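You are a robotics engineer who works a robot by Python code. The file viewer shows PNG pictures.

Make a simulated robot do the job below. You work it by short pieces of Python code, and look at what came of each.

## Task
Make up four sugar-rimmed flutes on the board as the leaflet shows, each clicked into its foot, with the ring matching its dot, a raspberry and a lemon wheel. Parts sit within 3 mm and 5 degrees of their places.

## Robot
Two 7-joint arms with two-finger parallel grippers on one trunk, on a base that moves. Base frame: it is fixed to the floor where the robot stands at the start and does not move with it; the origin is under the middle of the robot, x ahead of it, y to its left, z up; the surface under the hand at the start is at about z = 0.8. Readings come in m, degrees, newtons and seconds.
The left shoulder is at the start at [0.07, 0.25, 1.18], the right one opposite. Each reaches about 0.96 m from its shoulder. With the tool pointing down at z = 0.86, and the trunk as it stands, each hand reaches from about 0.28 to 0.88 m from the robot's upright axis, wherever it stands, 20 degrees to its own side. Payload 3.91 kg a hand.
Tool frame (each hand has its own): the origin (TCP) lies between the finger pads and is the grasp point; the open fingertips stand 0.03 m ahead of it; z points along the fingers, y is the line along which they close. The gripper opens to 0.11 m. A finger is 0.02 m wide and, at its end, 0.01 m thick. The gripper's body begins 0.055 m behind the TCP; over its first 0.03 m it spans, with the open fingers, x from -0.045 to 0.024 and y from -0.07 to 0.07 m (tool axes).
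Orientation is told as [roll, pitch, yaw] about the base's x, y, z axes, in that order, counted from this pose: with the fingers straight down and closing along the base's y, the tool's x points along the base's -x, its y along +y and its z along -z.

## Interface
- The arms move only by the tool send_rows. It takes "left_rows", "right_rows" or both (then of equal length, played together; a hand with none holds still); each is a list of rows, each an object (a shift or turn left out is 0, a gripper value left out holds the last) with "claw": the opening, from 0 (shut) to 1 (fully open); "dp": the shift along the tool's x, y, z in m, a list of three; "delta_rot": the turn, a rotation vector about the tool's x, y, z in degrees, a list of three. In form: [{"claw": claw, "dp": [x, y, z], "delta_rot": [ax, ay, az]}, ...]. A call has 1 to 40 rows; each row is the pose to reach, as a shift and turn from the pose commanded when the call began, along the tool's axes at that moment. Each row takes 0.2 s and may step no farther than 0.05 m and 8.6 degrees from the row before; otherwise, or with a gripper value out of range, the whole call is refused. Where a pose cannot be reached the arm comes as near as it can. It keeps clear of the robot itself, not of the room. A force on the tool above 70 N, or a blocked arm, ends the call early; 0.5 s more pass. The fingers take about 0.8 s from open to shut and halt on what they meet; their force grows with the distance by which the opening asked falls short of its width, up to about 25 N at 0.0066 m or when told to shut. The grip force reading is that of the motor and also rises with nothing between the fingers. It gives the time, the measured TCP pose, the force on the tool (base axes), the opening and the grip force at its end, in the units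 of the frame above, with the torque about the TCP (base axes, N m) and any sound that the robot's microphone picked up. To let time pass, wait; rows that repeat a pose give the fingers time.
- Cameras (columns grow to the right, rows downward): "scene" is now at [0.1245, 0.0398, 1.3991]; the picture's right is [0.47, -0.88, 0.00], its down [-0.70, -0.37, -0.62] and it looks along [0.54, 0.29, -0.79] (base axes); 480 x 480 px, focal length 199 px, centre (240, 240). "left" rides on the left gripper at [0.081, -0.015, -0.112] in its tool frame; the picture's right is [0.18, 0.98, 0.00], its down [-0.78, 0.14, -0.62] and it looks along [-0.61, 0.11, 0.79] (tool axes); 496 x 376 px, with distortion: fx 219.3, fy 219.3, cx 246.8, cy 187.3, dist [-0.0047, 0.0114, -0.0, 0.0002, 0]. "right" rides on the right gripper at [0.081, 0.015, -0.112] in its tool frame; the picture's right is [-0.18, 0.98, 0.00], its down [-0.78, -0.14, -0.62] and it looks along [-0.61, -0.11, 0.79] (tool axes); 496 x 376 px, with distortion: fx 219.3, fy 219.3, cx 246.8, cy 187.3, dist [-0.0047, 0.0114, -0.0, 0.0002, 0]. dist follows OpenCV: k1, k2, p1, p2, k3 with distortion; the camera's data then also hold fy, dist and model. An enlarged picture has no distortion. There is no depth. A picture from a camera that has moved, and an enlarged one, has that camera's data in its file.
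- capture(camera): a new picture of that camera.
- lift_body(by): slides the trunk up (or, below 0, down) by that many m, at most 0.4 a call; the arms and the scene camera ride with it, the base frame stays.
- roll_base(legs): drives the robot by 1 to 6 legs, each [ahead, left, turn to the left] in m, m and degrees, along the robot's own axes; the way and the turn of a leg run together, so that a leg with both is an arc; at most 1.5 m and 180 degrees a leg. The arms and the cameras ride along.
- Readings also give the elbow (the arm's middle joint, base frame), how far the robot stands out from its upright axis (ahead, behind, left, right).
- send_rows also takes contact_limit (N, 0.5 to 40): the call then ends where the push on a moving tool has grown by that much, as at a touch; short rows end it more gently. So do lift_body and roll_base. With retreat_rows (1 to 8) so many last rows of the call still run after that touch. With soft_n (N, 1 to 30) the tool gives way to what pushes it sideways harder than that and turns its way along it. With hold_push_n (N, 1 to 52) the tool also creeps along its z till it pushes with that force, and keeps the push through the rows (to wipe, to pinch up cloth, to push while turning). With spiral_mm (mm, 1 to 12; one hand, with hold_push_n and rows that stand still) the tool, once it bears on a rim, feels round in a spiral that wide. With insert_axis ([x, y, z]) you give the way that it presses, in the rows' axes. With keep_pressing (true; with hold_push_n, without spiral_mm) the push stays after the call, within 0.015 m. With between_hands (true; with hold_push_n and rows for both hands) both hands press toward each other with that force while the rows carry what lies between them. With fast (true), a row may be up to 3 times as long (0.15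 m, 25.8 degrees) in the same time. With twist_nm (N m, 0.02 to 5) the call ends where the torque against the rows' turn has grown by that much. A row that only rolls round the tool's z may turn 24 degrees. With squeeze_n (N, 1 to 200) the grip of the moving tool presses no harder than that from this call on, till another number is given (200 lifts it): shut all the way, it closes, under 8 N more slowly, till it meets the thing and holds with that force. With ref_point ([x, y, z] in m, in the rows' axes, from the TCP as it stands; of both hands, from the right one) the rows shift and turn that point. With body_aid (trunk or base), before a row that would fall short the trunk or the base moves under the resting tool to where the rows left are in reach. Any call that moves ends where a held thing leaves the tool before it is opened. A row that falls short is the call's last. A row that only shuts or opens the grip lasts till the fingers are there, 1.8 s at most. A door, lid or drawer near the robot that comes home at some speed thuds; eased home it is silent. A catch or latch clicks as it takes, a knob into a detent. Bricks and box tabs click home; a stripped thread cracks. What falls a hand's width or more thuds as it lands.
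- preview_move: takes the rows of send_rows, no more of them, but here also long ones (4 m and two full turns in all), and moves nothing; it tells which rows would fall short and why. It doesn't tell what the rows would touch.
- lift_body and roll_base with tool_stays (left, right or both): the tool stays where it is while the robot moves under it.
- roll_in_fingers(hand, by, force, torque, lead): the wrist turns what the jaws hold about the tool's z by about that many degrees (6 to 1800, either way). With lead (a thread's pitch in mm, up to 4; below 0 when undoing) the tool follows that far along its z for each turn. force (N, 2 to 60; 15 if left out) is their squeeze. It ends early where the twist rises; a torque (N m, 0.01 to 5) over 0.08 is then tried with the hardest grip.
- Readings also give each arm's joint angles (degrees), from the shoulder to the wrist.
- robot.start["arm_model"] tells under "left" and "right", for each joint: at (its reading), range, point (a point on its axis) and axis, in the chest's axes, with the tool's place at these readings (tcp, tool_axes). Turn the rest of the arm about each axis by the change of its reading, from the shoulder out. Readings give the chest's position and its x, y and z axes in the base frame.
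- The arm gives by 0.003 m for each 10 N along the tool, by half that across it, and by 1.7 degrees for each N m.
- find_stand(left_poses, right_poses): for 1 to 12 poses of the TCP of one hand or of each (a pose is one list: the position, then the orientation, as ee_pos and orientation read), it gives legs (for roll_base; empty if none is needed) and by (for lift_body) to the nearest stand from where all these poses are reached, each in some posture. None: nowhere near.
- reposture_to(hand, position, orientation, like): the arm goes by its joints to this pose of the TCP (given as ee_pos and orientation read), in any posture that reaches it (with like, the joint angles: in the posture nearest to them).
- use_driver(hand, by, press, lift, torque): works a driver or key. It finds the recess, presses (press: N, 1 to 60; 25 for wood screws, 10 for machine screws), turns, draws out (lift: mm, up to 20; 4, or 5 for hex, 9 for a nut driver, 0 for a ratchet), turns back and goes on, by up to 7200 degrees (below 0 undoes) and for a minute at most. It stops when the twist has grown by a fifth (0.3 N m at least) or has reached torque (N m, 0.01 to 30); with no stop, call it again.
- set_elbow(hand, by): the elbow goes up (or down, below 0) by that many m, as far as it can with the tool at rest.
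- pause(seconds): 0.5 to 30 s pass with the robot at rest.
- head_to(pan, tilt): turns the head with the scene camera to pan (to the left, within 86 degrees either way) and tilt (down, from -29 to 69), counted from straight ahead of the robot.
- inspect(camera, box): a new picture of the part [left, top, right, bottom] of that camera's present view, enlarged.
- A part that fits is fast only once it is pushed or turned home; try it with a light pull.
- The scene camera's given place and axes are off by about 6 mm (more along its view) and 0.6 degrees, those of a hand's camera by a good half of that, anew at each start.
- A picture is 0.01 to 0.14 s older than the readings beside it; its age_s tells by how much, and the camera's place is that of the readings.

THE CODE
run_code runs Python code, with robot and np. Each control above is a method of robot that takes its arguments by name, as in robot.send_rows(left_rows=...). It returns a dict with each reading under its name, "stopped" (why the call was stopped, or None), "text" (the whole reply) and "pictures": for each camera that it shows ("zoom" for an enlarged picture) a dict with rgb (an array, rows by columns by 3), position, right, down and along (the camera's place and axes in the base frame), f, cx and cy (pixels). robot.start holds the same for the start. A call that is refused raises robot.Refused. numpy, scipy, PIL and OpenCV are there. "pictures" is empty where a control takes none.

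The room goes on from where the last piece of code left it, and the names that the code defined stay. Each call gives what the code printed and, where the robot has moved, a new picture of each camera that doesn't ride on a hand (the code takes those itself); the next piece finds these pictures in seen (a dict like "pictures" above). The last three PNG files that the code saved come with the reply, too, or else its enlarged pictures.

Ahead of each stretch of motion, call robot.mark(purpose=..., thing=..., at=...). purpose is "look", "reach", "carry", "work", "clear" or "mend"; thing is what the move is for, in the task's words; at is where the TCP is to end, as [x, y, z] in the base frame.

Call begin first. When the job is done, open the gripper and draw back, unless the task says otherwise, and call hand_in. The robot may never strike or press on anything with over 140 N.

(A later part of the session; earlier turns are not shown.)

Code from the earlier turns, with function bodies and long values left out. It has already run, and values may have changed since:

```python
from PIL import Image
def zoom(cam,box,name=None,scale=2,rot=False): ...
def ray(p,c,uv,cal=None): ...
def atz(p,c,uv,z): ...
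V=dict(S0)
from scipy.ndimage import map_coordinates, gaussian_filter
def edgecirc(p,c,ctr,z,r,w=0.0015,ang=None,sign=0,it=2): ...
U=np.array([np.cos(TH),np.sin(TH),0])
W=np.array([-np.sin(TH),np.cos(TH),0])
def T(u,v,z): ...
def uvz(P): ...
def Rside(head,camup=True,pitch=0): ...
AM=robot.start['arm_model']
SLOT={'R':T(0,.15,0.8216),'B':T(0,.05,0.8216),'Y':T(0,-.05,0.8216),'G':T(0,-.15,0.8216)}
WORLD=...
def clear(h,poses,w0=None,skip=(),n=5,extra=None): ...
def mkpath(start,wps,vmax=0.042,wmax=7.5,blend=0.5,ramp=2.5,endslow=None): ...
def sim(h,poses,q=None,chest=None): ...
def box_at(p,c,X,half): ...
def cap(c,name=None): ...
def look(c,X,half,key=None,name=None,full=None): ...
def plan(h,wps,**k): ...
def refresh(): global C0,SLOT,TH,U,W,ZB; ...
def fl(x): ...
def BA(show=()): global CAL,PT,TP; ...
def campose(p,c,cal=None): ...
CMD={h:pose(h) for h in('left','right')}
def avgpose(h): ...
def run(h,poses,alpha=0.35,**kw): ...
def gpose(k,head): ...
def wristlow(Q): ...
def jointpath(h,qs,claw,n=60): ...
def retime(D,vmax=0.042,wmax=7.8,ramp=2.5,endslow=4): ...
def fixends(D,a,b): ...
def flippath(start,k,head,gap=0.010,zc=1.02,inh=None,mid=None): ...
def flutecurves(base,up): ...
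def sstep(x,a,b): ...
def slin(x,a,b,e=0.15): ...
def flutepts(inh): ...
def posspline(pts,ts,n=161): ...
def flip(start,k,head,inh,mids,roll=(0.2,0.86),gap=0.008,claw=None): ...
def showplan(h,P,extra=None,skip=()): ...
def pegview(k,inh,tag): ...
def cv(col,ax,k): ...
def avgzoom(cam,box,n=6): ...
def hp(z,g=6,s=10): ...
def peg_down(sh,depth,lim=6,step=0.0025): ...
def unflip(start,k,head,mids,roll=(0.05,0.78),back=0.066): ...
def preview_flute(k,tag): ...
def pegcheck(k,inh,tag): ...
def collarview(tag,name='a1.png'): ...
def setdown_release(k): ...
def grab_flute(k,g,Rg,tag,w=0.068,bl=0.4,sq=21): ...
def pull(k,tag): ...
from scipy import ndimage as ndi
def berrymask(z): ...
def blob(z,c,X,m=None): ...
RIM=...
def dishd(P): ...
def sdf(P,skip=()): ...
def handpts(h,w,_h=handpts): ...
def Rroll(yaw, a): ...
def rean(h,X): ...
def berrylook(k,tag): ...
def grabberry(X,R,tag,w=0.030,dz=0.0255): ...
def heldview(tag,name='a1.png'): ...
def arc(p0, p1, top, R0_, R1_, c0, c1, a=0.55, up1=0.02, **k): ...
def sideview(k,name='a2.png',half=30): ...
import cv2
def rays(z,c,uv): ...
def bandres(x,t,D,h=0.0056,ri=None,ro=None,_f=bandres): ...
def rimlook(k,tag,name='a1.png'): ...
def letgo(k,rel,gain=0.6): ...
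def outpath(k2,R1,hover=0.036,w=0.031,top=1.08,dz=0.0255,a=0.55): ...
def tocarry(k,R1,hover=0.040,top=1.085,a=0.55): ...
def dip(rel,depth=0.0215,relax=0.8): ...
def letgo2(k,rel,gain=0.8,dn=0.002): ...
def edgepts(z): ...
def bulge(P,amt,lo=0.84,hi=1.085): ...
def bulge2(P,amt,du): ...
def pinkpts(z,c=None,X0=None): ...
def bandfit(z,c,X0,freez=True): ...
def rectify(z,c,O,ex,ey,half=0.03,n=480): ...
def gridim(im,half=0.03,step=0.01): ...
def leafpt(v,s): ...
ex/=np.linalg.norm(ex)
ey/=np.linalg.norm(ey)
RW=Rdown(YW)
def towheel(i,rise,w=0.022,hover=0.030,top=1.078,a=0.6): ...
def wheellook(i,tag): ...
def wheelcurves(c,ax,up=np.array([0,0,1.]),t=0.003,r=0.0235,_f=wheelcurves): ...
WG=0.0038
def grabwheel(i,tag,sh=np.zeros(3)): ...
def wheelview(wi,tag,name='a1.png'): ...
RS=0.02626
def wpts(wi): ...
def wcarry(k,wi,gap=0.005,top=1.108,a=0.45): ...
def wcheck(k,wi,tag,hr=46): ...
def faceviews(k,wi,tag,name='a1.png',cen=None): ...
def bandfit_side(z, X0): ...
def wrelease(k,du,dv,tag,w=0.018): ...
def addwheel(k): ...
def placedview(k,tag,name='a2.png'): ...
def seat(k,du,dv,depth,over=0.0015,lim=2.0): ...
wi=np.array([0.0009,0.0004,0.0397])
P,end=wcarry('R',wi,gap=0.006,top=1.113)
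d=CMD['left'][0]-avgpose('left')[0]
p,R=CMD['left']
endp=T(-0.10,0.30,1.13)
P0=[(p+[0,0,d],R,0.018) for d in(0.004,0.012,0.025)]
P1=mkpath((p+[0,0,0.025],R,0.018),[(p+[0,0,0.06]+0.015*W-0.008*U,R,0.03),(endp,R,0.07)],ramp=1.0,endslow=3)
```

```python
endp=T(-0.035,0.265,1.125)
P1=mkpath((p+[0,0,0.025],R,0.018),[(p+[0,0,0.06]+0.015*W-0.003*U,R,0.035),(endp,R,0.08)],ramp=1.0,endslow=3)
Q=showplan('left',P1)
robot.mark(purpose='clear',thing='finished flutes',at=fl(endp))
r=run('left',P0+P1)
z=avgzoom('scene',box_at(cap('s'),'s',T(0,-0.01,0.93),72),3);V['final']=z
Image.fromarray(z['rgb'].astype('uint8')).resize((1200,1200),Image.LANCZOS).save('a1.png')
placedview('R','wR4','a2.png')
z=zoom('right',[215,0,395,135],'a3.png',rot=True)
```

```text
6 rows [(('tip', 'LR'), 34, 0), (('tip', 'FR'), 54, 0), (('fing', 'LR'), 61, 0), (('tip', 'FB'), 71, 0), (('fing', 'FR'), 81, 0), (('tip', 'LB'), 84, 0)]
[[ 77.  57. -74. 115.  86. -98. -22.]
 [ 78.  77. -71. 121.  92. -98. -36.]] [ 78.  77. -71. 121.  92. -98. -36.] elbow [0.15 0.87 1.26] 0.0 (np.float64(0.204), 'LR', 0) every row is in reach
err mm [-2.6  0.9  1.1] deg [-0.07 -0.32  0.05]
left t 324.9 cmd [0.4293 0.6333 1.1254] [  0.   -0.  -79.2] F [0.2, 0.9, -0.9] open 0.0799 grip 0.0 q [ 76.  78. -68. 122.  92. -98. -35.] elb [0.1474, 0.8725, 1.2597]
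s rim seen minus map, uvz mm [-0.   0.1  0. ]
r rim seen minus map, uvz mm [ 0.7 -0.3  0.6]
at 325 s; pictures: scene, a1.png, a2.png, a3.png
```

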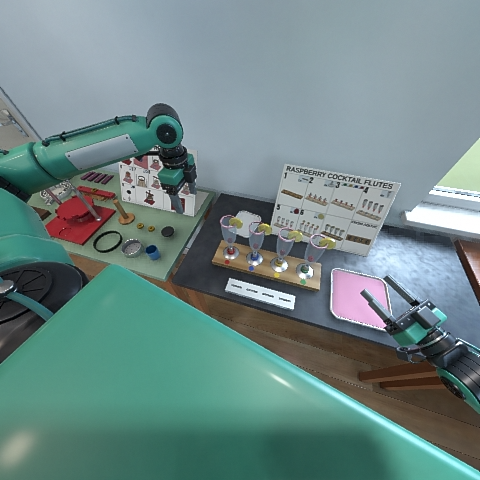

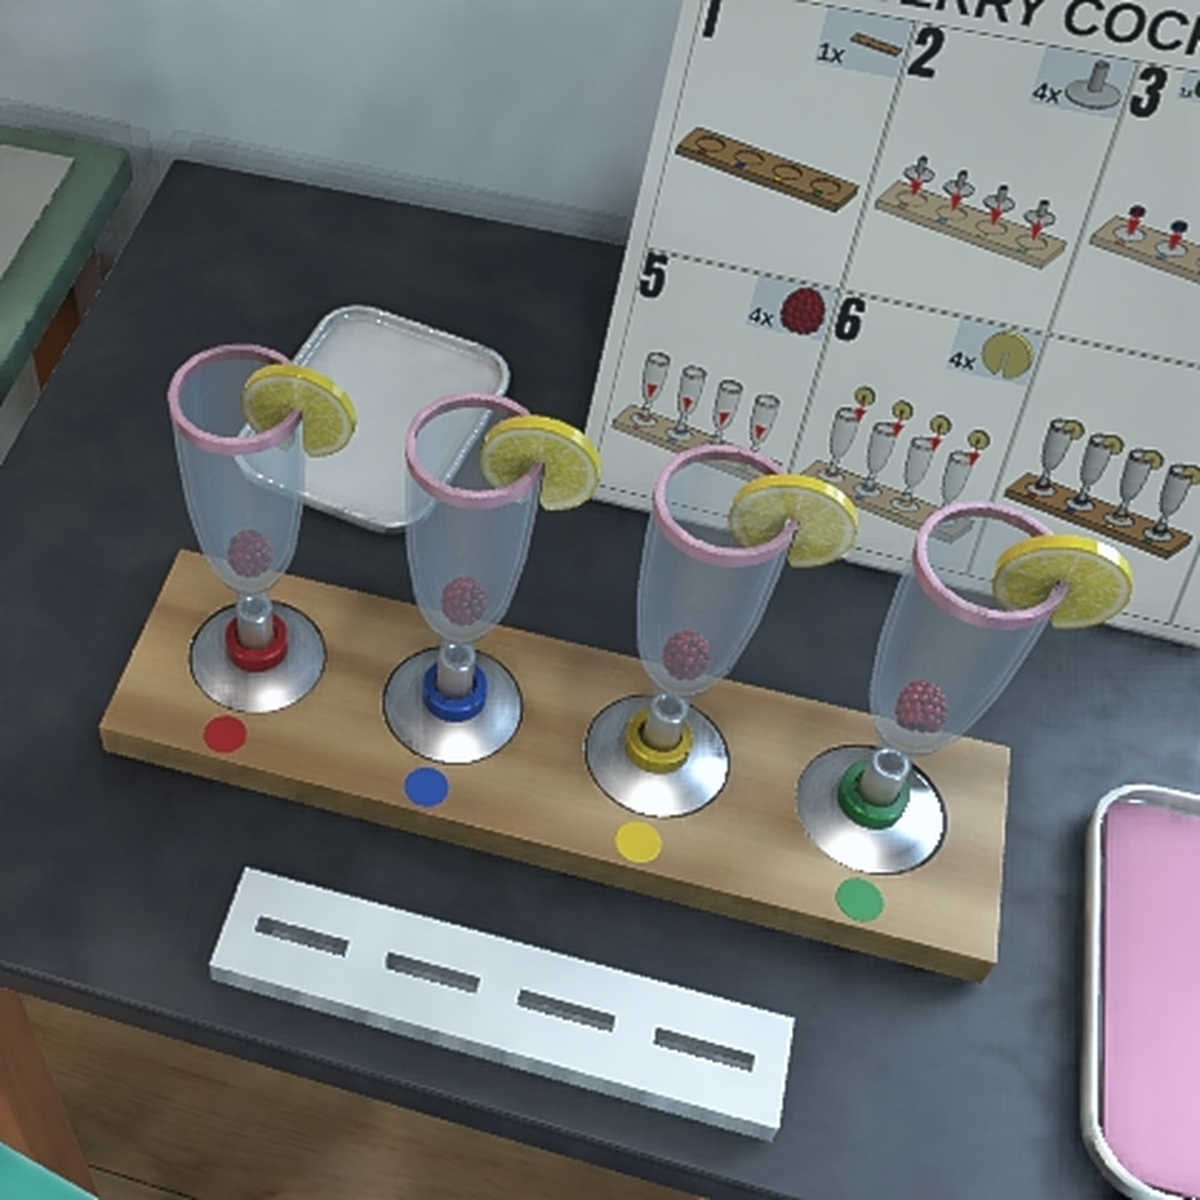

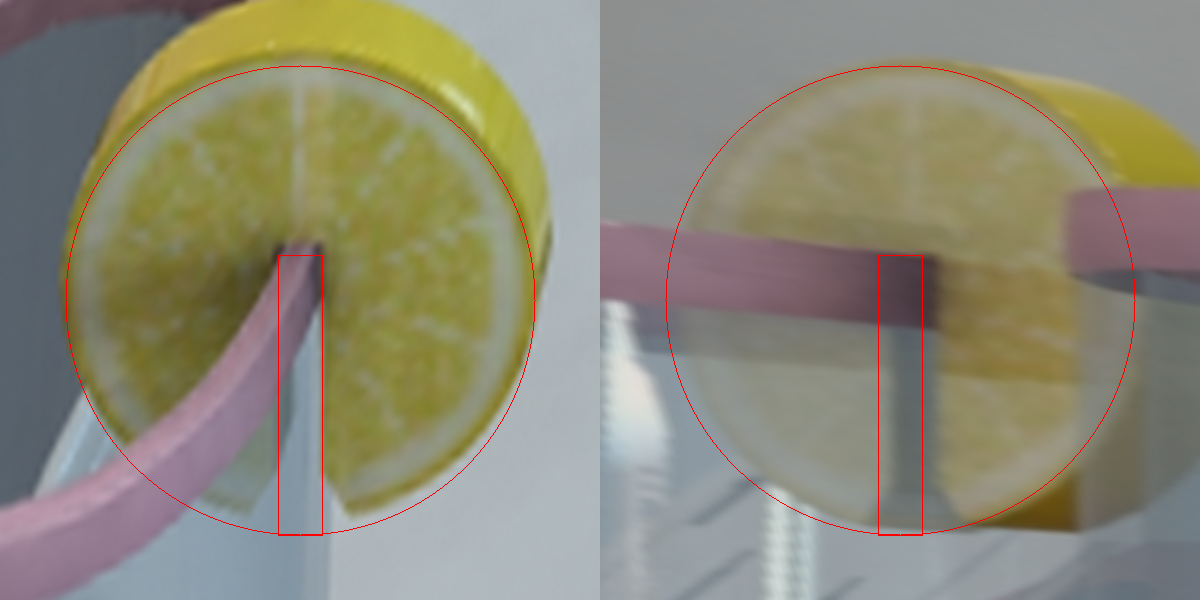

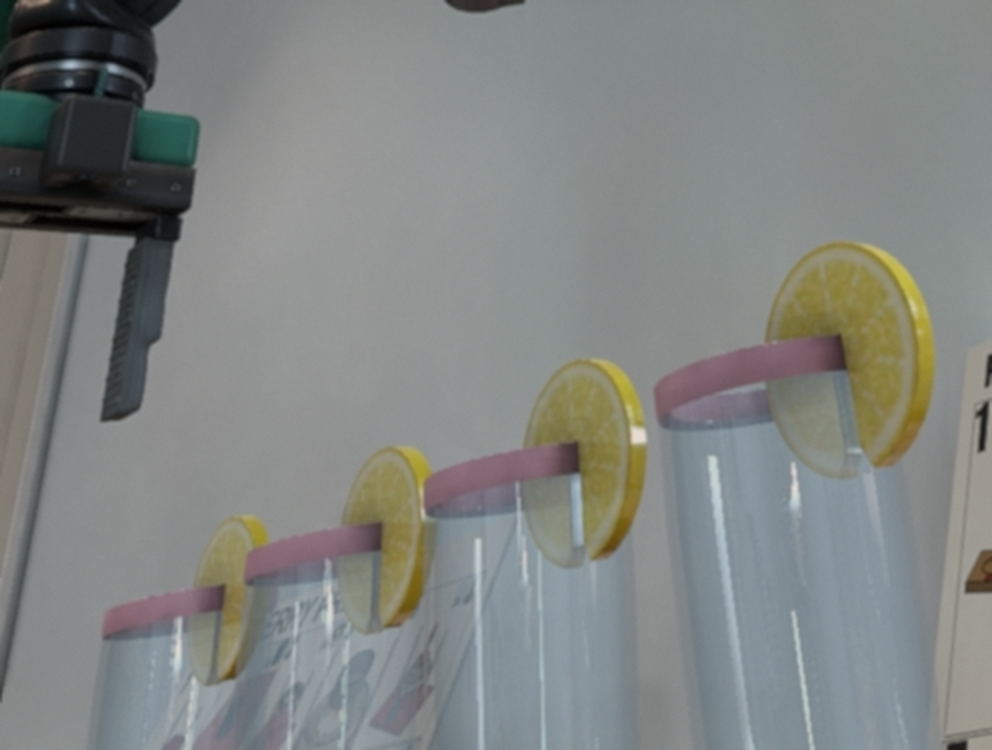

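```python
ps=cap('s');ims=[]
for k in 'RBYG':
    z=avgzoom('scene',box_at(ps,'s',np.r_[SLOT[k][:2],0.852],17),3);V['fin'+k]=z;ims.append(z['rgb'])
    d=edgecirc(z,'s',PT['d'+k],ZB,0.01045,w=0.002,it=2)
    zb=avgzoom('scene',box_at(ps,'s',np.r_[SLOT[k][:2],0.905],12),2)
    im=np.asarray(zb['rgb']).astype(float);m=ndi.binary_fill_holes(ndi.binary_closing(im[...,0]>im[...,1]+6,iterations=3))
    b=blob(zb,'s',np.r_[SLOT[k][:2],0.903],m);t,dr=ray(zb,'s',b[0]);s=(RIM[k][:2]-t[:2])@U[:2]/(dr@U);Xb=t+s*dr
    zr=avgzoom('scene',box_at(ps,'s',RIM[k],15),3);f=bandfit(zr,'s',RIM[k],False)
    print(k,'dot moved mm',((d[0]-PT['d'+k][:2])*1000).round(1),'rim off recess axis mm',((uvz(f[0])-uvz(SLOT[k]))[:2]*1000).round(1),'berry v off mm',round((Xb-RIM[k])@W*1000,1),'z',round(Xb[2],4))
Image.fromarray(np.vstack([np.hstack(ims[:2]),np.hstack(ims[2:])]).astype('uint8')).resize((1200,1200),Image.LANCZOS).save('a1.png')
rows=[]
for k in 'RBYG':
    placedview(k,'fw'+k,'t.png');rows.append(np.asarray(Image.open('t.png').resize((600,300),Image.LANCZOS)))
Image.fromarray(np.vstack([np.hstack(rows[:2]),np.hstack(rows[2:])])).save('a2.png')
z=avgzoom('scene',box_at(ps,'s',leafpt(-0.237,0.066),17),4)
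Image.fromarray(rectify(z,'s',leafpt(-0.237,0.066),ex,ey,half=0.05,n=900).astype('uint8')).save('a3.png')
```

```text
R dot moved mm [-0.1 -0.3] rim off recess axis mm [-0.7 -0.9] berry v off mm 0.3 z 0.905
B dot moved mm [-0.3 -0.4] rim off recess axis mm [-0.2 -0.6] berry v off mm -0.9 z 0.9069
Y dot moved mm [-0.4 -0.3] rim off recess axis mm [-0.3 -0.3] berry v off mm -0.5 z 0.906
G dot moved mm [-0.8 -0.4] rim off recess axis mm [-1.3  0.8] berry v off mm -0.7 z 0.91
s rim seen minus map, uvz mm [-0.   0.1  0. ]
r rim seen minus map, uvz mm [ 0.7 -0.3  0.6]
s rim seen minus map, uvz mm [ 0.2 -0.   0. ]
r rim seen minus map, uvz mm [ 1.1 -0.6  0.6]
s rim seen minus map, uvz mm [0.  0.1 0. ]
r rim seen minus map, uvz mm [ 0.8 -0.6  0.4]
s rim seen minus map, uvz mm [0.1 0.1 0. ]
r rim seen minus map, uvz mm [ 1.  -1.   0.2]
at 325 s; pictures: t.png, a2.png, a3.png
```

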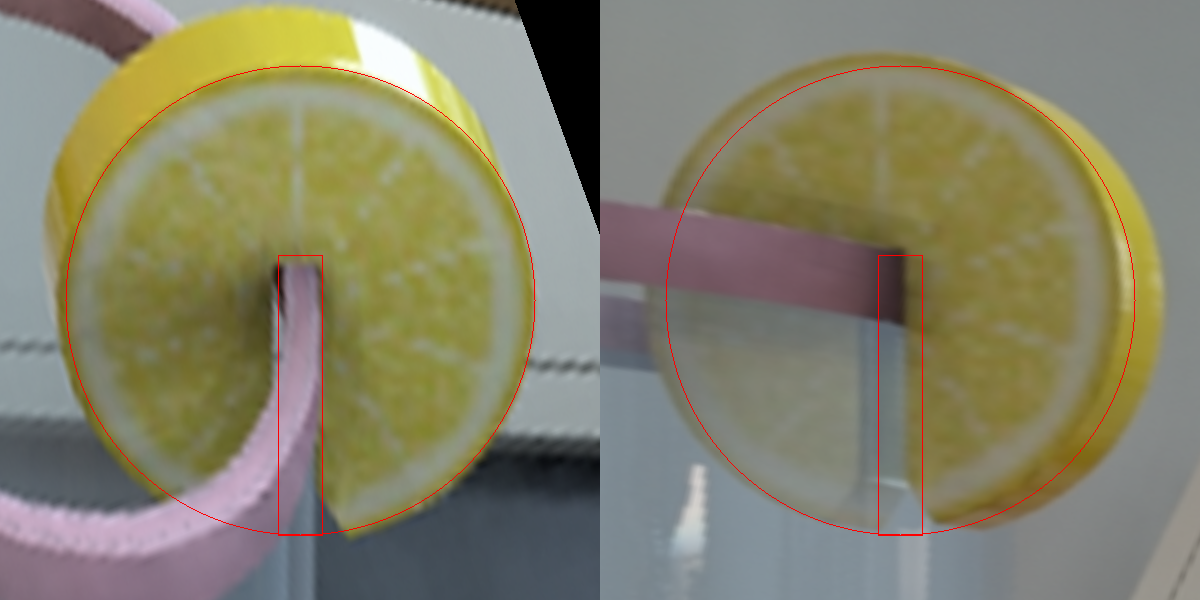

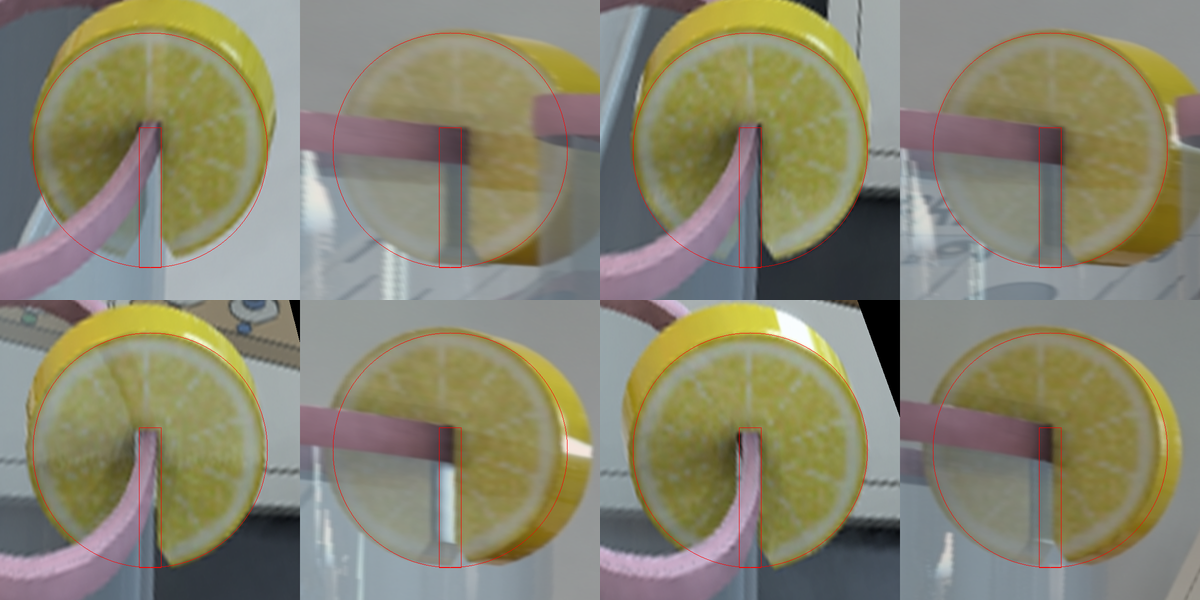

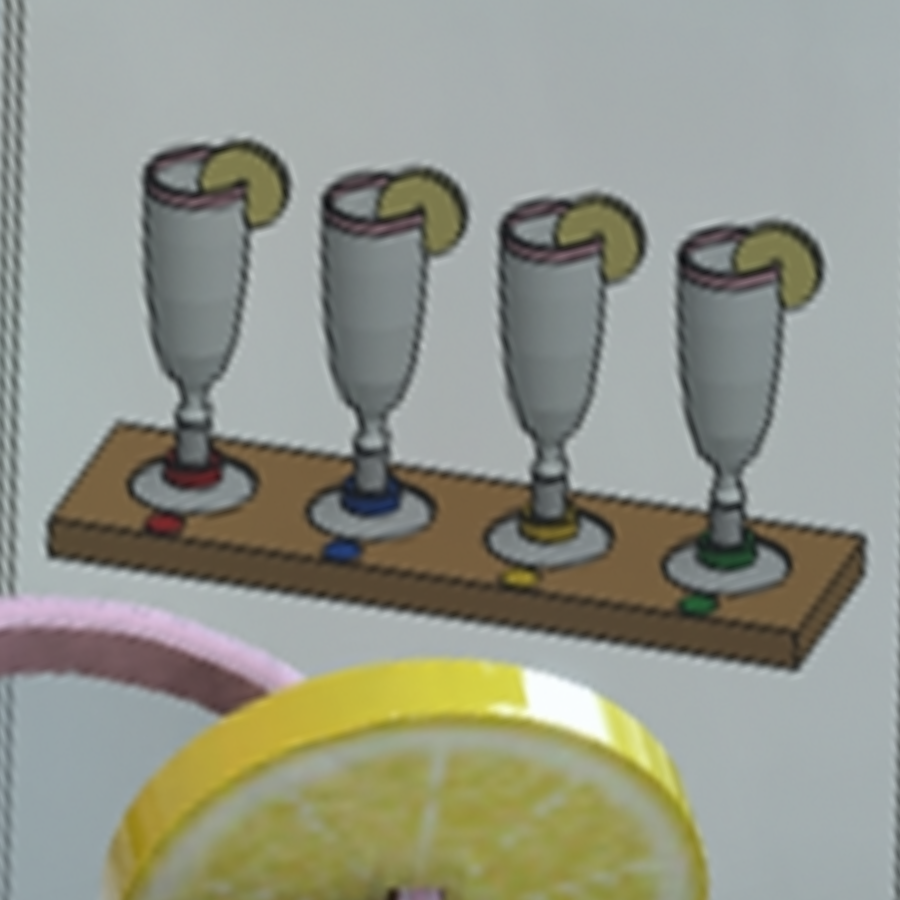

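```python
Image.fromarray(np.vstack([np.hstack(ims[:2]),np.hstack(ims[2:])]).astype('uint8')).resize((1200,1200),Image.LANCZOS).save('a1.png')
out=[]
for k in 'RBYG':
    zb=avgzoom('scene',box_at(ps,'s',np.r_[RIM[k][:2],0.903],12),4);V['finb'+k]=zb
    ax=np.r_[0.5*(RIM[k][:2]+SLOT[k][:2]),0.905]
    t,_=campose(zb,'s');d=ax-t;d/=np.linalg.norm(d);e1=np.cross(d,[0,0,1.]);e1/=np.linalg.norm(e1);e2=np.cross(e1,d)
    im=rectify(zb,'s',ax,e1,e2,half=0.025,n=500).astype('uint8').copy();cv2.circle(im,(250,250),105,(0,255,255),1);out.append(im)
Image.fromarray(np.vstack([np.hstack(out[:2]),np.hstack(out[2:])])).save('a2.png')
out=[]
for k,tag in zip('RBYG',('lwR1rim','lwB1rim','lwY1rim','lwG1rim')):
    z=V[tag];ax=np.r_[0.5*(RIM[k][:2]+SLOT[k][:2]),0.905]
    im=rectify(z,'l',ax,U,W,half=0.025,n=400).astype('uint8').copy();cv2.circle(im,(200,200),84,(0,255,255),1);out.append(im)
Image.fromarray(np.vstack([np.hstack(out[:2]),np.hstack(out[2:])])).save('a3.png')
```

```text
at 325 s; pictures: a1.png, a2.png, a3.png
```

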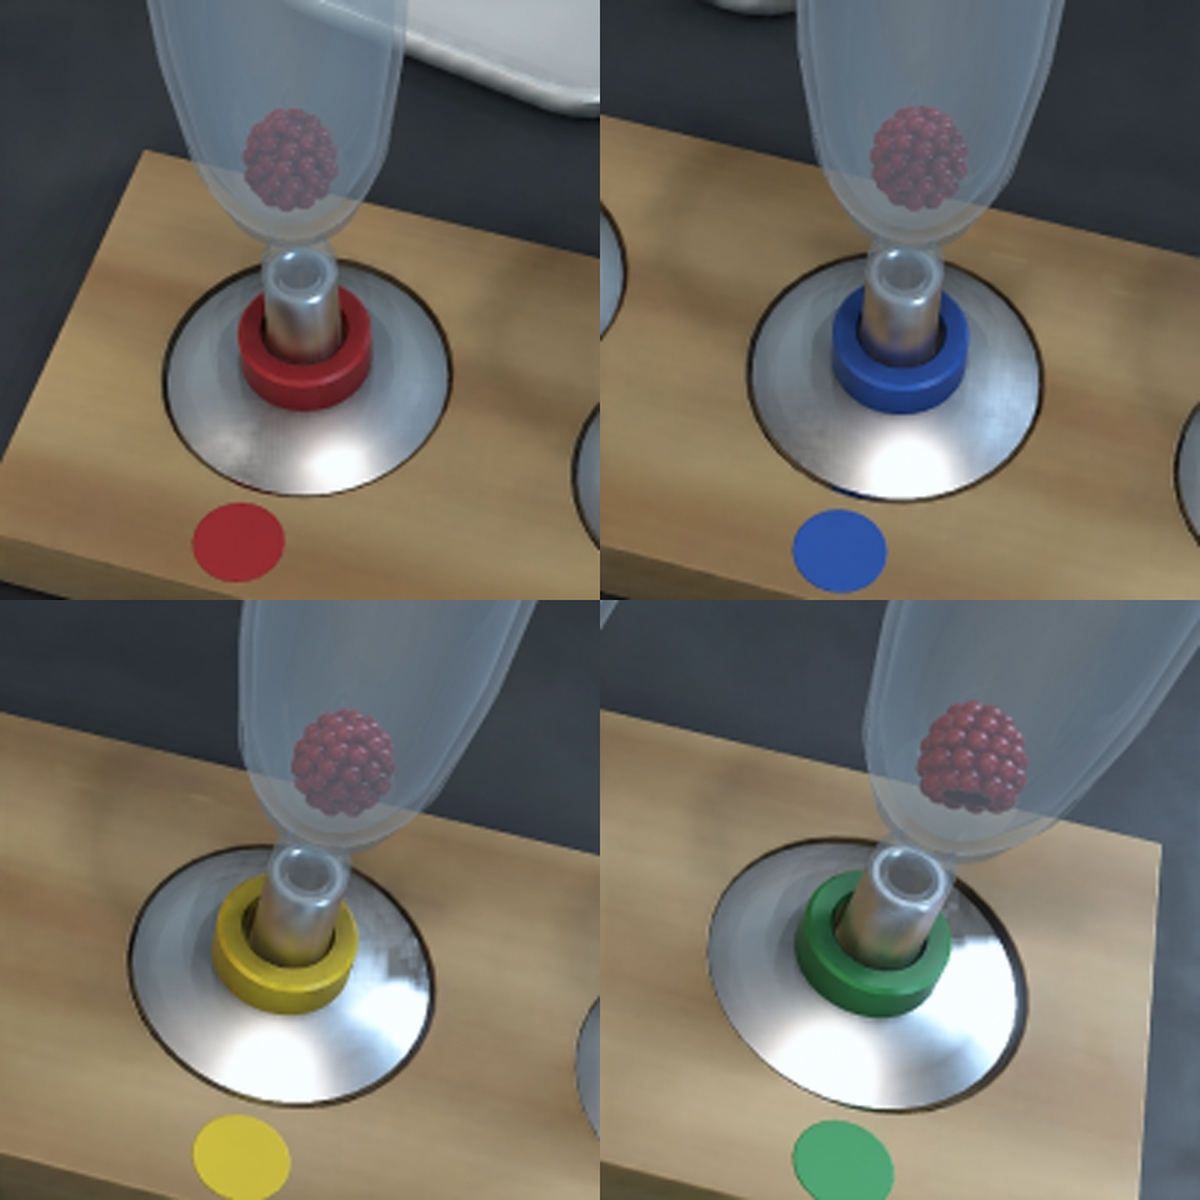

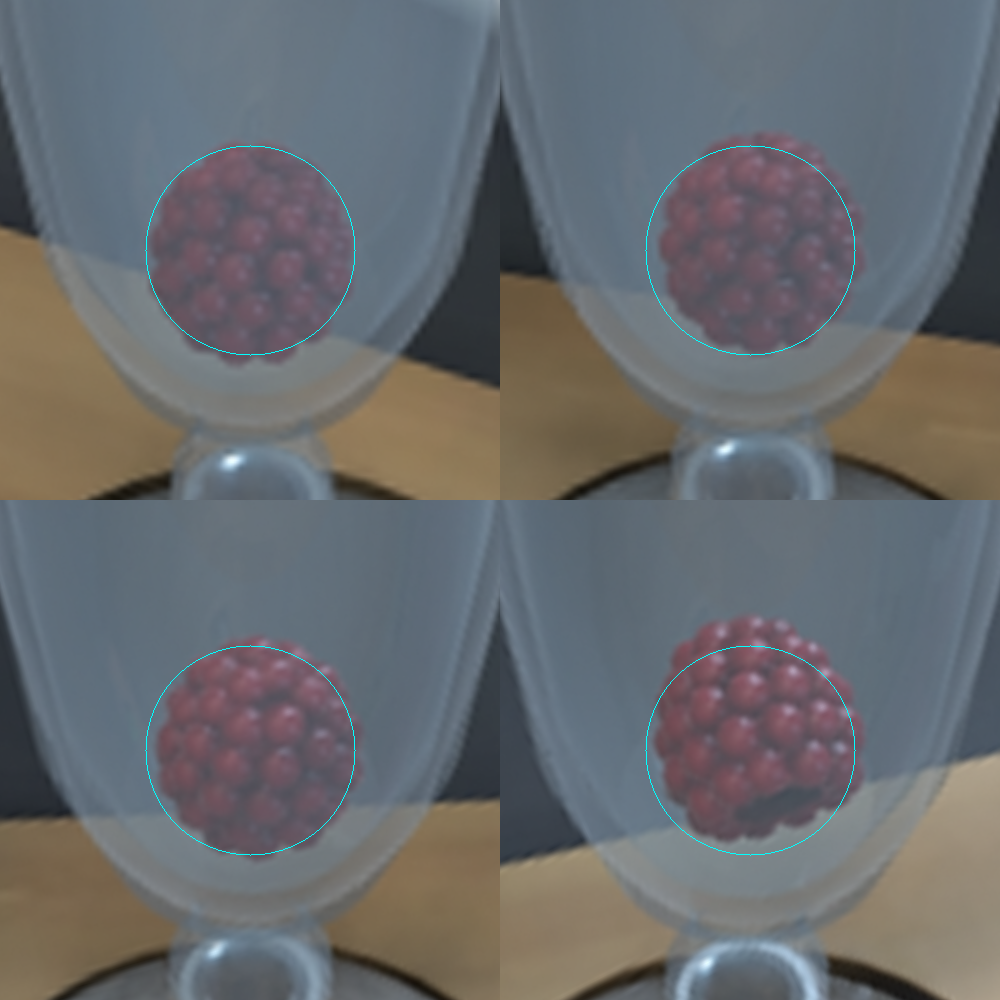

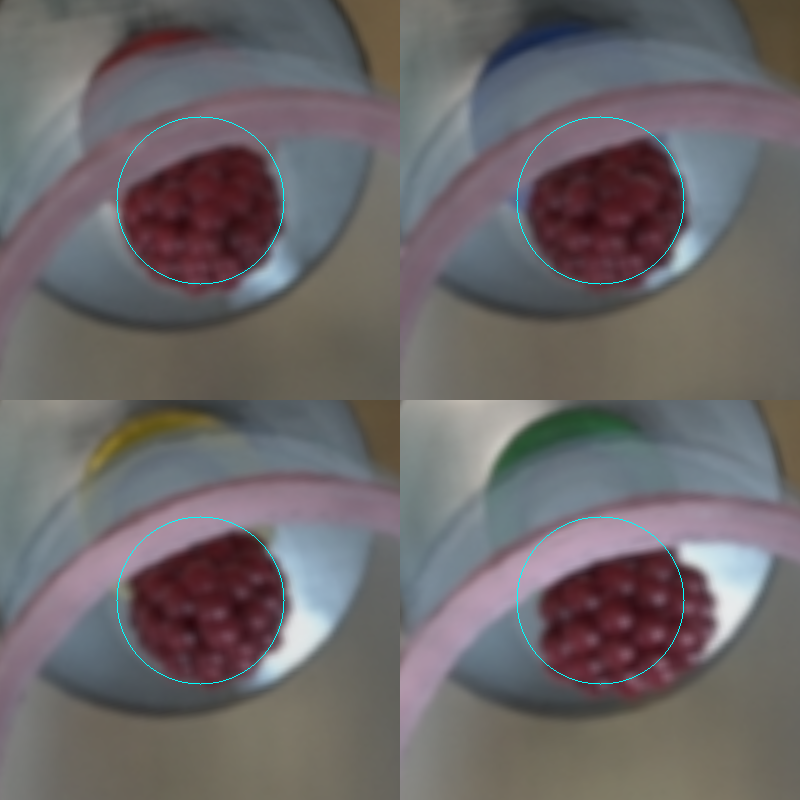

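```python
def outline(z,thr):
    im=gaussian_filter(np.asarray(z['rgb']).astype(float),(0.7,0.7,0));return im[...,0]-im[...,1]>thr
res={}
for k,tag in zip('RBYG',('lwR1rim','lwB1rim','lwY1rim','lwG1rim')):
    zb=V['finb'+k];ax=np.r_[RIM[k][:2],0.905]
    m=ndi.binary_fill_holes(ndi.binary_closing(ndi.binary_opening((lambda im:(im[...,0]-im[...,1]>2)&(im[...,2]-im[...,1]>4))(gaussian_filter(np.asarray(zb['rgb']).astype(float),(1,1,0))),iterations=2),iterations=6))
    b=blob(zb,'s',ax,m);Xs=atz(zb,'s',b[0],0.905);d=Xs-ax
    print(k,'scene, at equal height: u,v mm',round(d@U*1000,1),round(d@W*1000,1),np.round(b[1:],4))
# is the right arm able to take the green flute from the board's end?
pg=np.r_[RIM['G'][:2],0.952]
for head in(100.8,85):
    Rg=Rside(head,False);g=pg-0.0105*Rg[:,2]
    print(head,clear('right',[(g,Rg,0.07)],skip=('rh','LG'),n=6),sim('right',plan('right',[(g-0.09*Rg[:,2]+[0,0,0.02],Rg,0.074),(g,Rg,0.07)]))[0][-1].round())
print(AM['right']['range'])
```

```text
R scene, at equal height: u,v mm -0.1 0.2 [0.0212 0.0205 0.0227]
B scene, at equal height: u,v mm 1.3 -0.7 [0.0213 0.0208 0.0222]
Y scene, at equal height: u,v mm 0.4 -0.8 [0.0221 0.0221 0.0228]
G scene, at equal height: u,v mm 3.0 -1.7 [0.0239 0.0242 0.0242]
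100.8 [(('tip', 'FG'), 8, 0), (('fing', 'FG'), 9, 0), (('cam', 'tray'), 24, 0), (('cam', 'table'), 37, 0), (('body', 'FG'), 37, 0), (('tip', 'LY'), 47, 0)] [ 60.  31. -92.  76.  -5.  55.  62.]
85 [(('tip', 'FG'), 8, 0), (('fing', 'FG'), 9, 0), (('cam', 'tray'), 24, 0), (('cam', 'table'), 37, 0), (('body', 'FG'), 37, 0), (('tip', 'LY'), 39, 0)] [ 55.  37. -89.  87.   3.  36.  54.]
[[-66.0, 170.0], [-23.0, 147.0], [-147.0, 147.0], [2.0, 144.0], [-164.0, 164.0], [-115.0, 115.0], [-172.0, 172.0]]
at 325 s; pictures: none, as the robot has not moved
```

```python
wi=np.array([0.0,0.0004,0.0400])
cG=RIM['G']-RS*W-[0,0,0.0045]+(-0.0009*U+0.0006*W)
gW=cG-RW@wi;pre=gW+[0,0,0.028]
P=plan('left',[(pre+[0,0,0.028]+0.05*W,RW,0.022),(pre,RW,0.020)],vmax=0.044,endslow=5)
Q=showplan('left',P);print(np.array([uvz(q[0]) for q in P]).round(3))
robot.mark(purpose='mend',thing='lemon wheel of the green flute (off, to right the toppled raspberry)',at=fl(gW))
r=run('left',P,alpha=0.2)
off=wcheck('G',wi+[0,0,0.028],'m1');d=CMD['left'][0]-avgpose('left')[0];print(d@U,d@W,d[2])
z=avgzoom('left',box_at(cap('l'),'l',np.r_[RIM['G'][:2],0.905],31),3);V['lm1b']=z
Image.fromarray(rectify(z,'l',np.r_[RIM['G'][:2],0.905],U,W,half=0.025,n=800).astype('uint8')).save('a2.png')
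```

```text
14 rows [(('tip', 'LG'), 15, 13), (('tip', 'FG'), 36, 13), (('fing', 'LG'), 42, 13), (('tip', 'LY'), 42, 10), (('tip', 'LB'), 50, 7), (('body', 'rh'), 53, 13)]
[[  76.   76.  -69.  121.   91.  -99.  -34.]
 [  79.   47.  -73.  115.   87. -101.  -12.]
 [  81.   19.  -77.   95.   82. -100.   -4.]] [ 80.  13. -79.  90.  80. -98.  -4.] elbow [0.43 0.56 1.21] 0.0 (np.float64(0.148), 'LR', 13) every row is in reach
[[-0.035  0.252  1.125]
 [-0.032  0.224  1.123]
 [-0.029  0.183  1.121]
 [-0.025  0.142  1.118]
 [-0.022  0.101  1.116]
 [-0.018  0.059  1.114]
 [-0.015  0.018  1.111]
 [-0.011 -0.023  1.109]
 [-0.008 -0.065  1.106]
 [-0.005 -0.103  1.103]
 [-0.003 -0.133  1.096]
 [-0.003 -0.155  1.086]
 [-0.003 -0.168  1.079]
 [-0.003 -0.175  1.075]]
err mm [-0.1 -1.6 -1.7] deg [-0.13  0.16  0.42]
left t 328.3 cmd [0.5444 0.2065 1.0747] [ -0.   -0.  -79.1] F [-0.7, -0.4, -1.0] open 0.0382 grip 0.1 q [ 81.  14. -80.  90.  81. -98.  -3.] elb [0.4342, 0.5614, 1.2191]
rim in tool: fixed z [26.2  1.8 61.5] (0.74, 0.23) free z [26.1  1.9 62.4] (0.74, 0.23) by map [27.1  1.4 61.4] cam-avg [ 0.5  0.1 -1.3]
rim seat minus wheel centre, u v z mm [ 1.3 -0.1  6.1]
-0.0001304810486127956 0.001311281808842986 0.001842766528269646
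at 329 s; pictures: scene, a1.png, a3.png, a2.png
```

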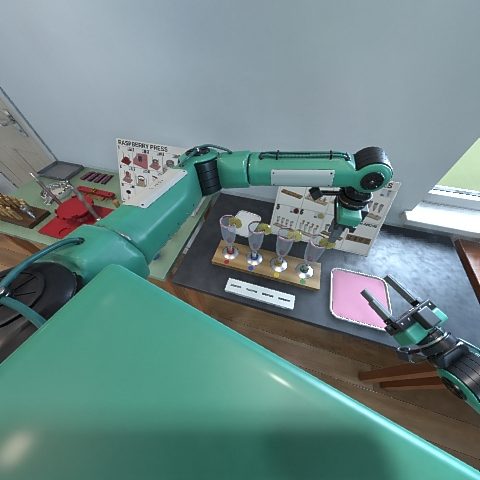

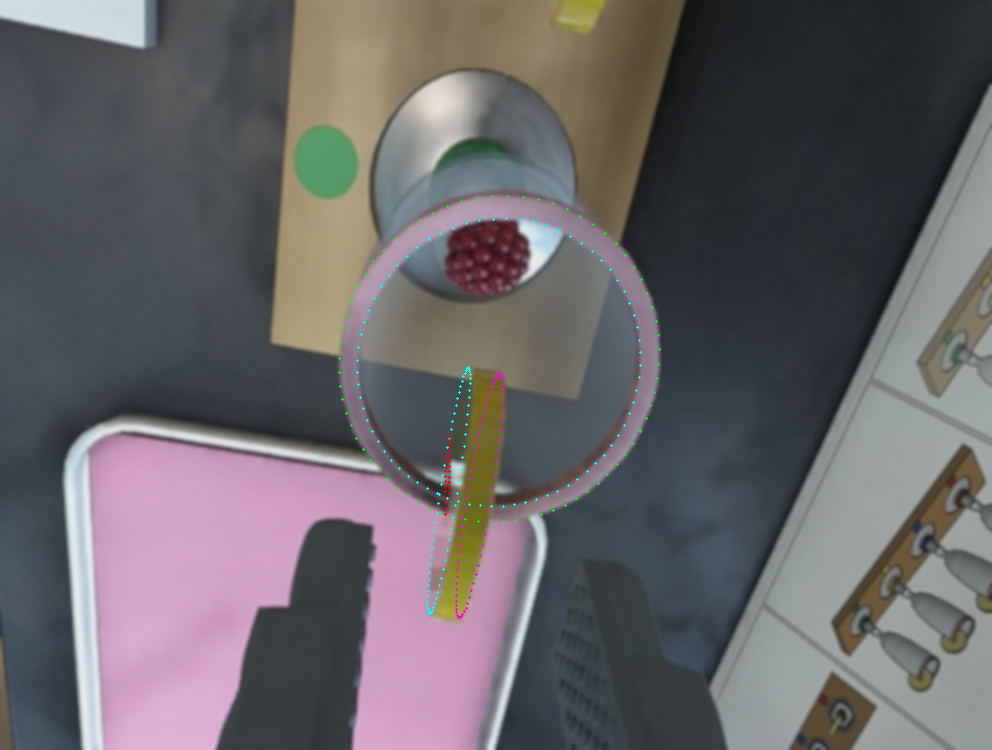

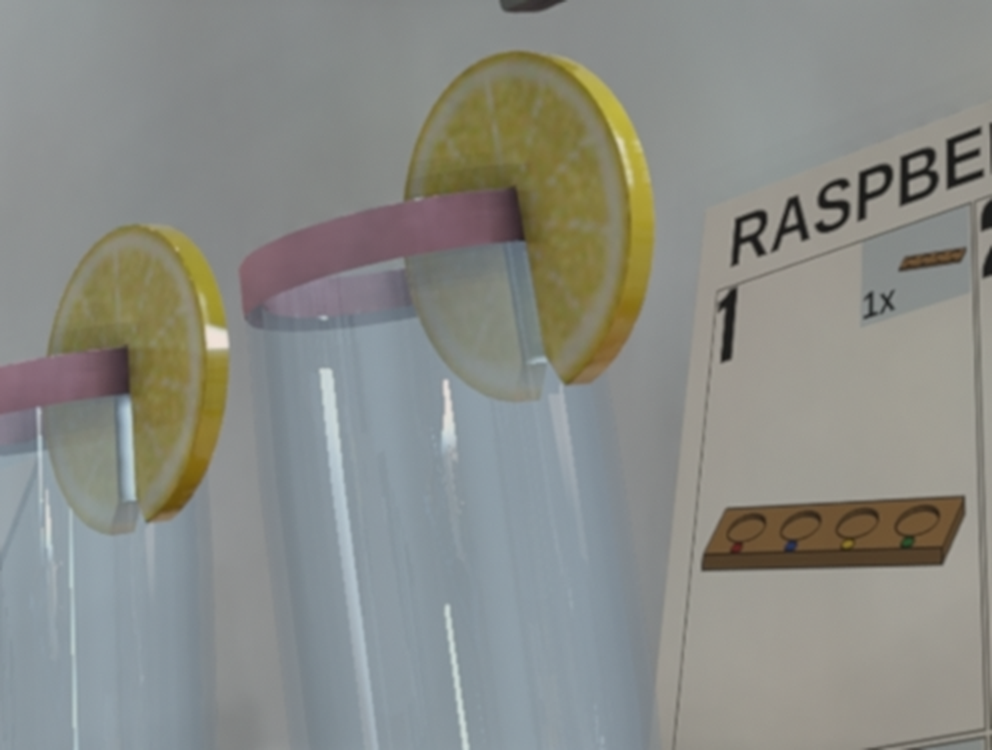

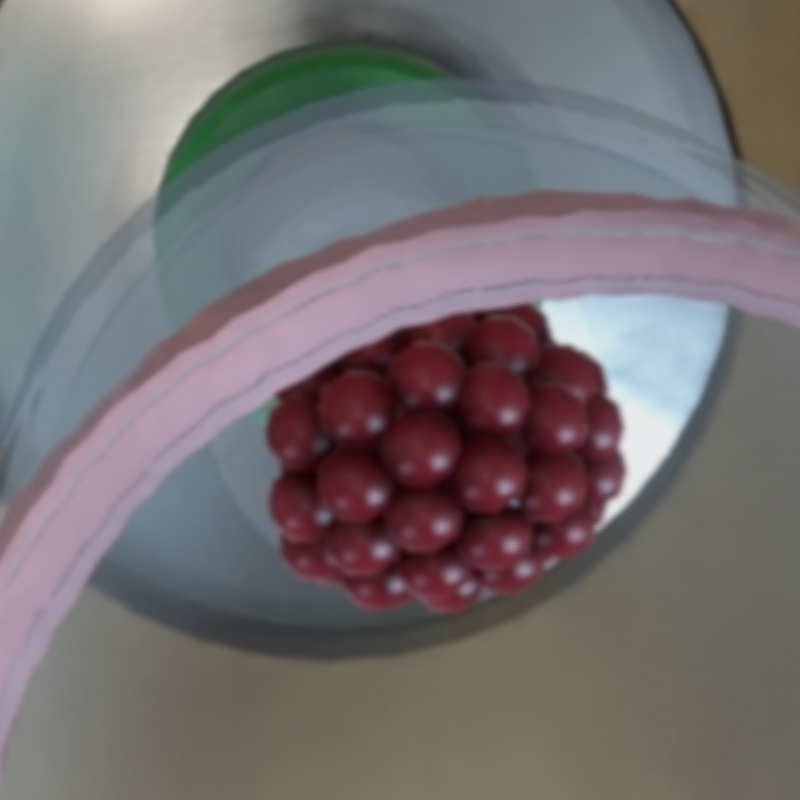

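```python
p,R=CMD['left'];g=p+0.0008*U-0.0009*W-[0,0,0.0274]
P=plan('left',[(g,RW,0.016)],vmax=0.010,endslow=3)
r=run('left',P+[(g,RW,WG)],squeeze_n=5,alpha=0.2)
off=wcheck('G',wi,'m2');faceviews('G',wi,'m2','a2.png')
```

```text
err mm [ 1.2 -0.8  0.9] deg [-0.15  0.04  0.13]
left t 331.1 cmd [0.5456 0.2056 1.0474] [ -0.   -0.  -79.2] F [-0.5, 0.4, 0.5] open 0.0058 grip 4.1 q [ 79.  14. -81.  90.  79. -96.  -4.] elb [0.4323, 0.5573, 1.2049]
rim in tool: fixed z [26.9  1.1 36.5] (0.64, 0.2) free z [26.8  1.2 37.9] (0.65, 0.2) by map [27.9 -0.3 36.6] cam-avg [-0.3  0.6 -0.3]
rim seat minus wheel centre, u v z mm [0.7 0.6 2.7]
s rim seen minus map, uvz mm [-0.1 -0.   0. ]
r rim seen minus map, uvz mm [ 1.1 -1.1  1.4]
at 331 s; pictures: scene, a1.png, a3.png, a2.png
```

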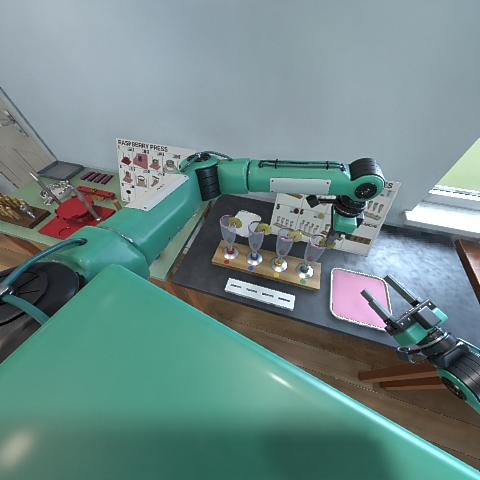

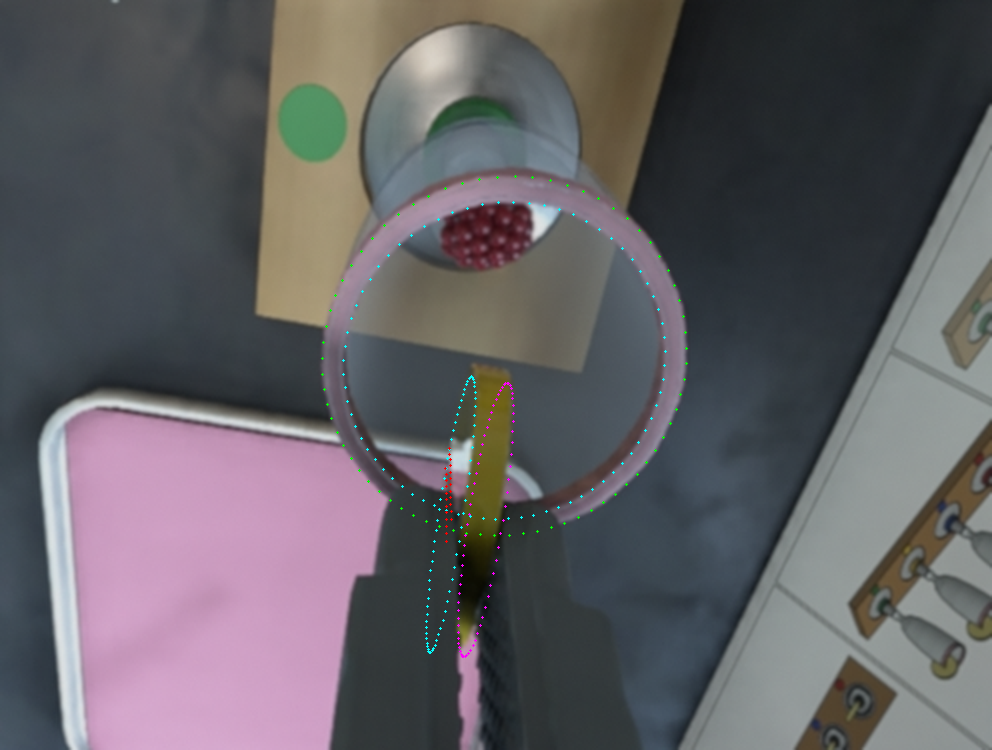

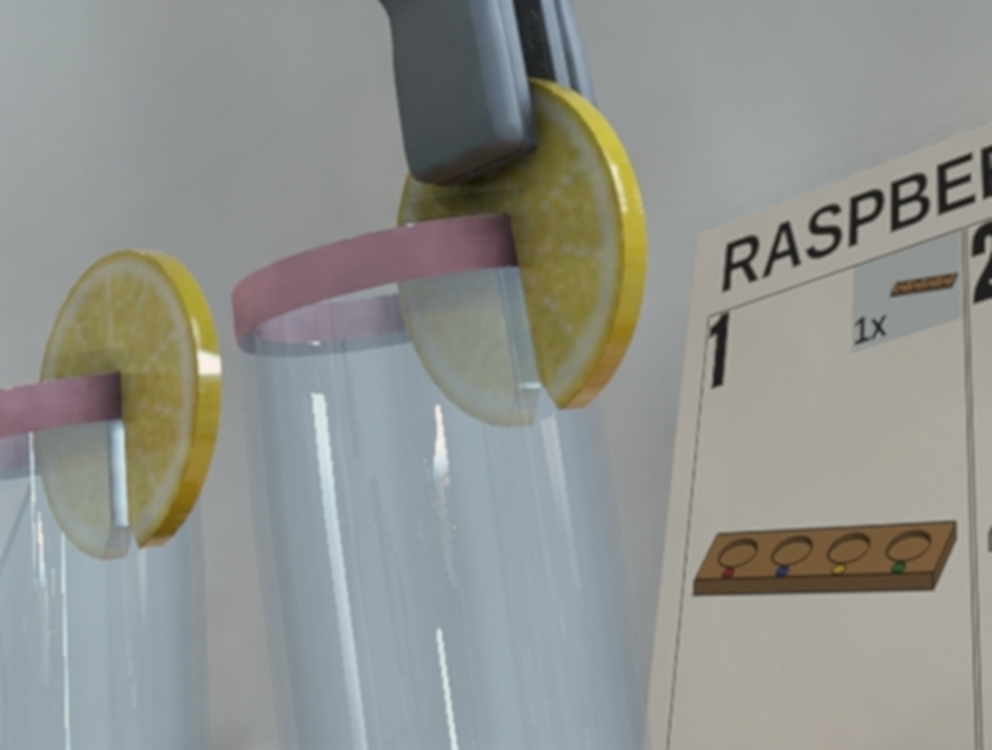

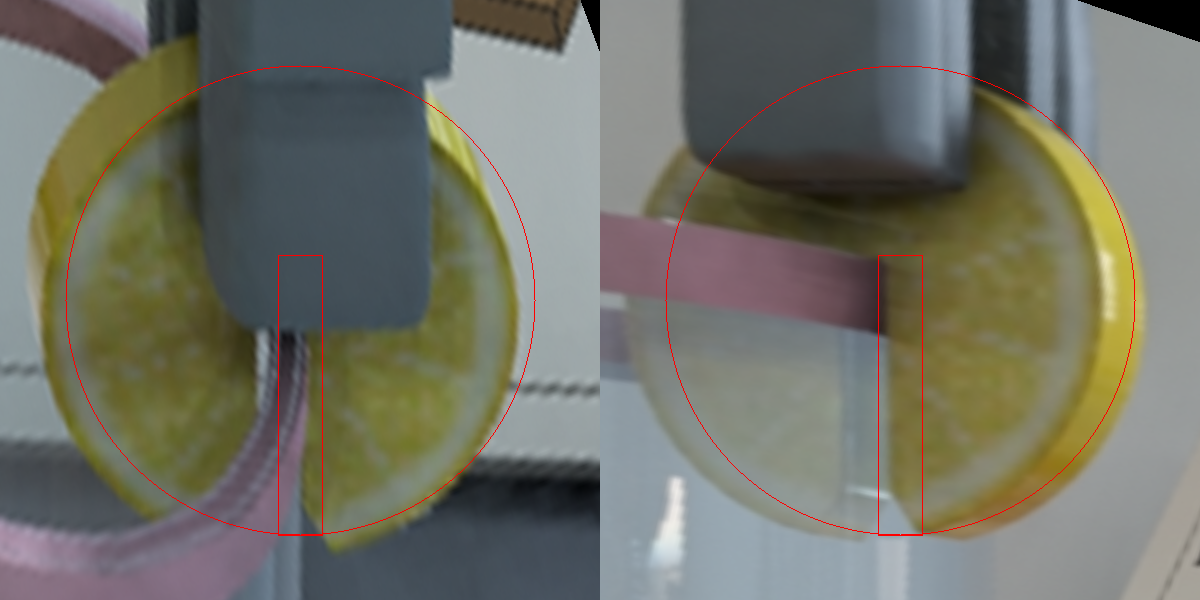

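```python
wiG=np.array([0.0016,0.0004,0.0412]);WORLD.pop('LG');WORLD.pop('rh')
p,R=CMD['left'];wait=T(-0.005,0.045,1.13)
P0=[(p+[0,0,d],R,None) for d in(0.002,0.006,0.012,0.020,0.030,0.042)]
P1=[(q,Rq,None) for q,Rq,_ in mkpath((p+[0,0,0.042],R,0),[(p+[0,0,0.075]+0.02*W,R,0),(wait,R,0)],ramp=1.2,endslow=3)]
Q=showplan('left',[(q,Rq,0.005) for q,Rq,_ in P1],wpts(wiG))
robot.mark(purpose='mend',thing='lemon wheel of the green flute, held aside',at=fl(wait))
r=run('left',P0+P1)
z=avgzoom('scene',box_at(cap('s'),'s',RIM['G'],15),3);f=bandfit(z,'s',RIM['G'],False);print('rim moved mm',((f[0]-RIM['G'])*1000).round(1))
pl_,Rl_=avgpose('left');hpl=np.vstack(list(handpts('left',0.01).values())+[wpts(wiG)])@Rl_.T+pl_;qq=np.array([uvz(x) for x in hpl]);WORLD['lh']=('box',(qq.min(0),qq.max(0)))
Rg=Rside(58,False);gF=np.r_[f[0][:2],0.9500]-0.0105*Rg[:,2];pre=gF-0.066*Rg[:,2]+[0,0,0.004]
P=plan('right',[(pre-0.04*Rg[:,2]+[0,0,0.012],Rg,0.072),(pre,Rg,0.072)],vmax=0.04,endslow=3)
Q=showplan('right',P);print(gF)
z=look('s',T(0,-0.1,0.95),80,'sm3','a1.png')
```

```text
8 rows [(('held', 'LY'), 30, 2), (('held', 'FG'), 33, 0), (('held', 'LB'), 34, 5), (('held', 'FY'), 52, 2), (('held', 'FB'), 55, 5), (('held', 'LR'), 55, 7)]
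[[  83.   15.  -78.   91.   83. -100.   -4.]
 [  82.   40.  -74.  110.   88. -102.  -10.]] [  82.   45.  -73.  112.   89. -102.  -12.] elbow [0.34 0.75 1.24] 0.0 (np.float64(0.168), 'LR', 0) every row is in reach
err mm [ 2.9 -0.6  1.2] deg [0.29 0.02 0.18]
left t 334.5 cmd [0.5019 0.4223 1.1304] [ -0.    0.1 -79.1] F [0.1, -1.0, 0.5] open 0.0058 grip 4.1 q [  84.   44.  -76.  112.   90. -100.  -11.] elb [0.3422, 0.7501, 1.257]
rim moved mm [-0.   0.2  0. ]
7 rows [(('cam', 'tray'), 26, 6), (('tip', 'FG'), 32, 6), (('cam', 'table'), 39, 6), (('fing', 'FG'), 55, 6), (('tip', 'LY'), 83, 6), (('wrist', 'tray'), 95, 6)]
[[ 13.  65. -48. 125.  32.  10.  19.]
 [ 27.  46. -63. 109.  26.   9.  19.]] [ 27.  45. -63. 108.  26.   8.  18.] elbow [ 0.18 -0.29  1.02] 0.0 (np.float64(0.101), 'tray', 6) every row is in reach
[0.5353 0.2236 0.95  ]
at 335 s; pictures: scene, a1.png
```

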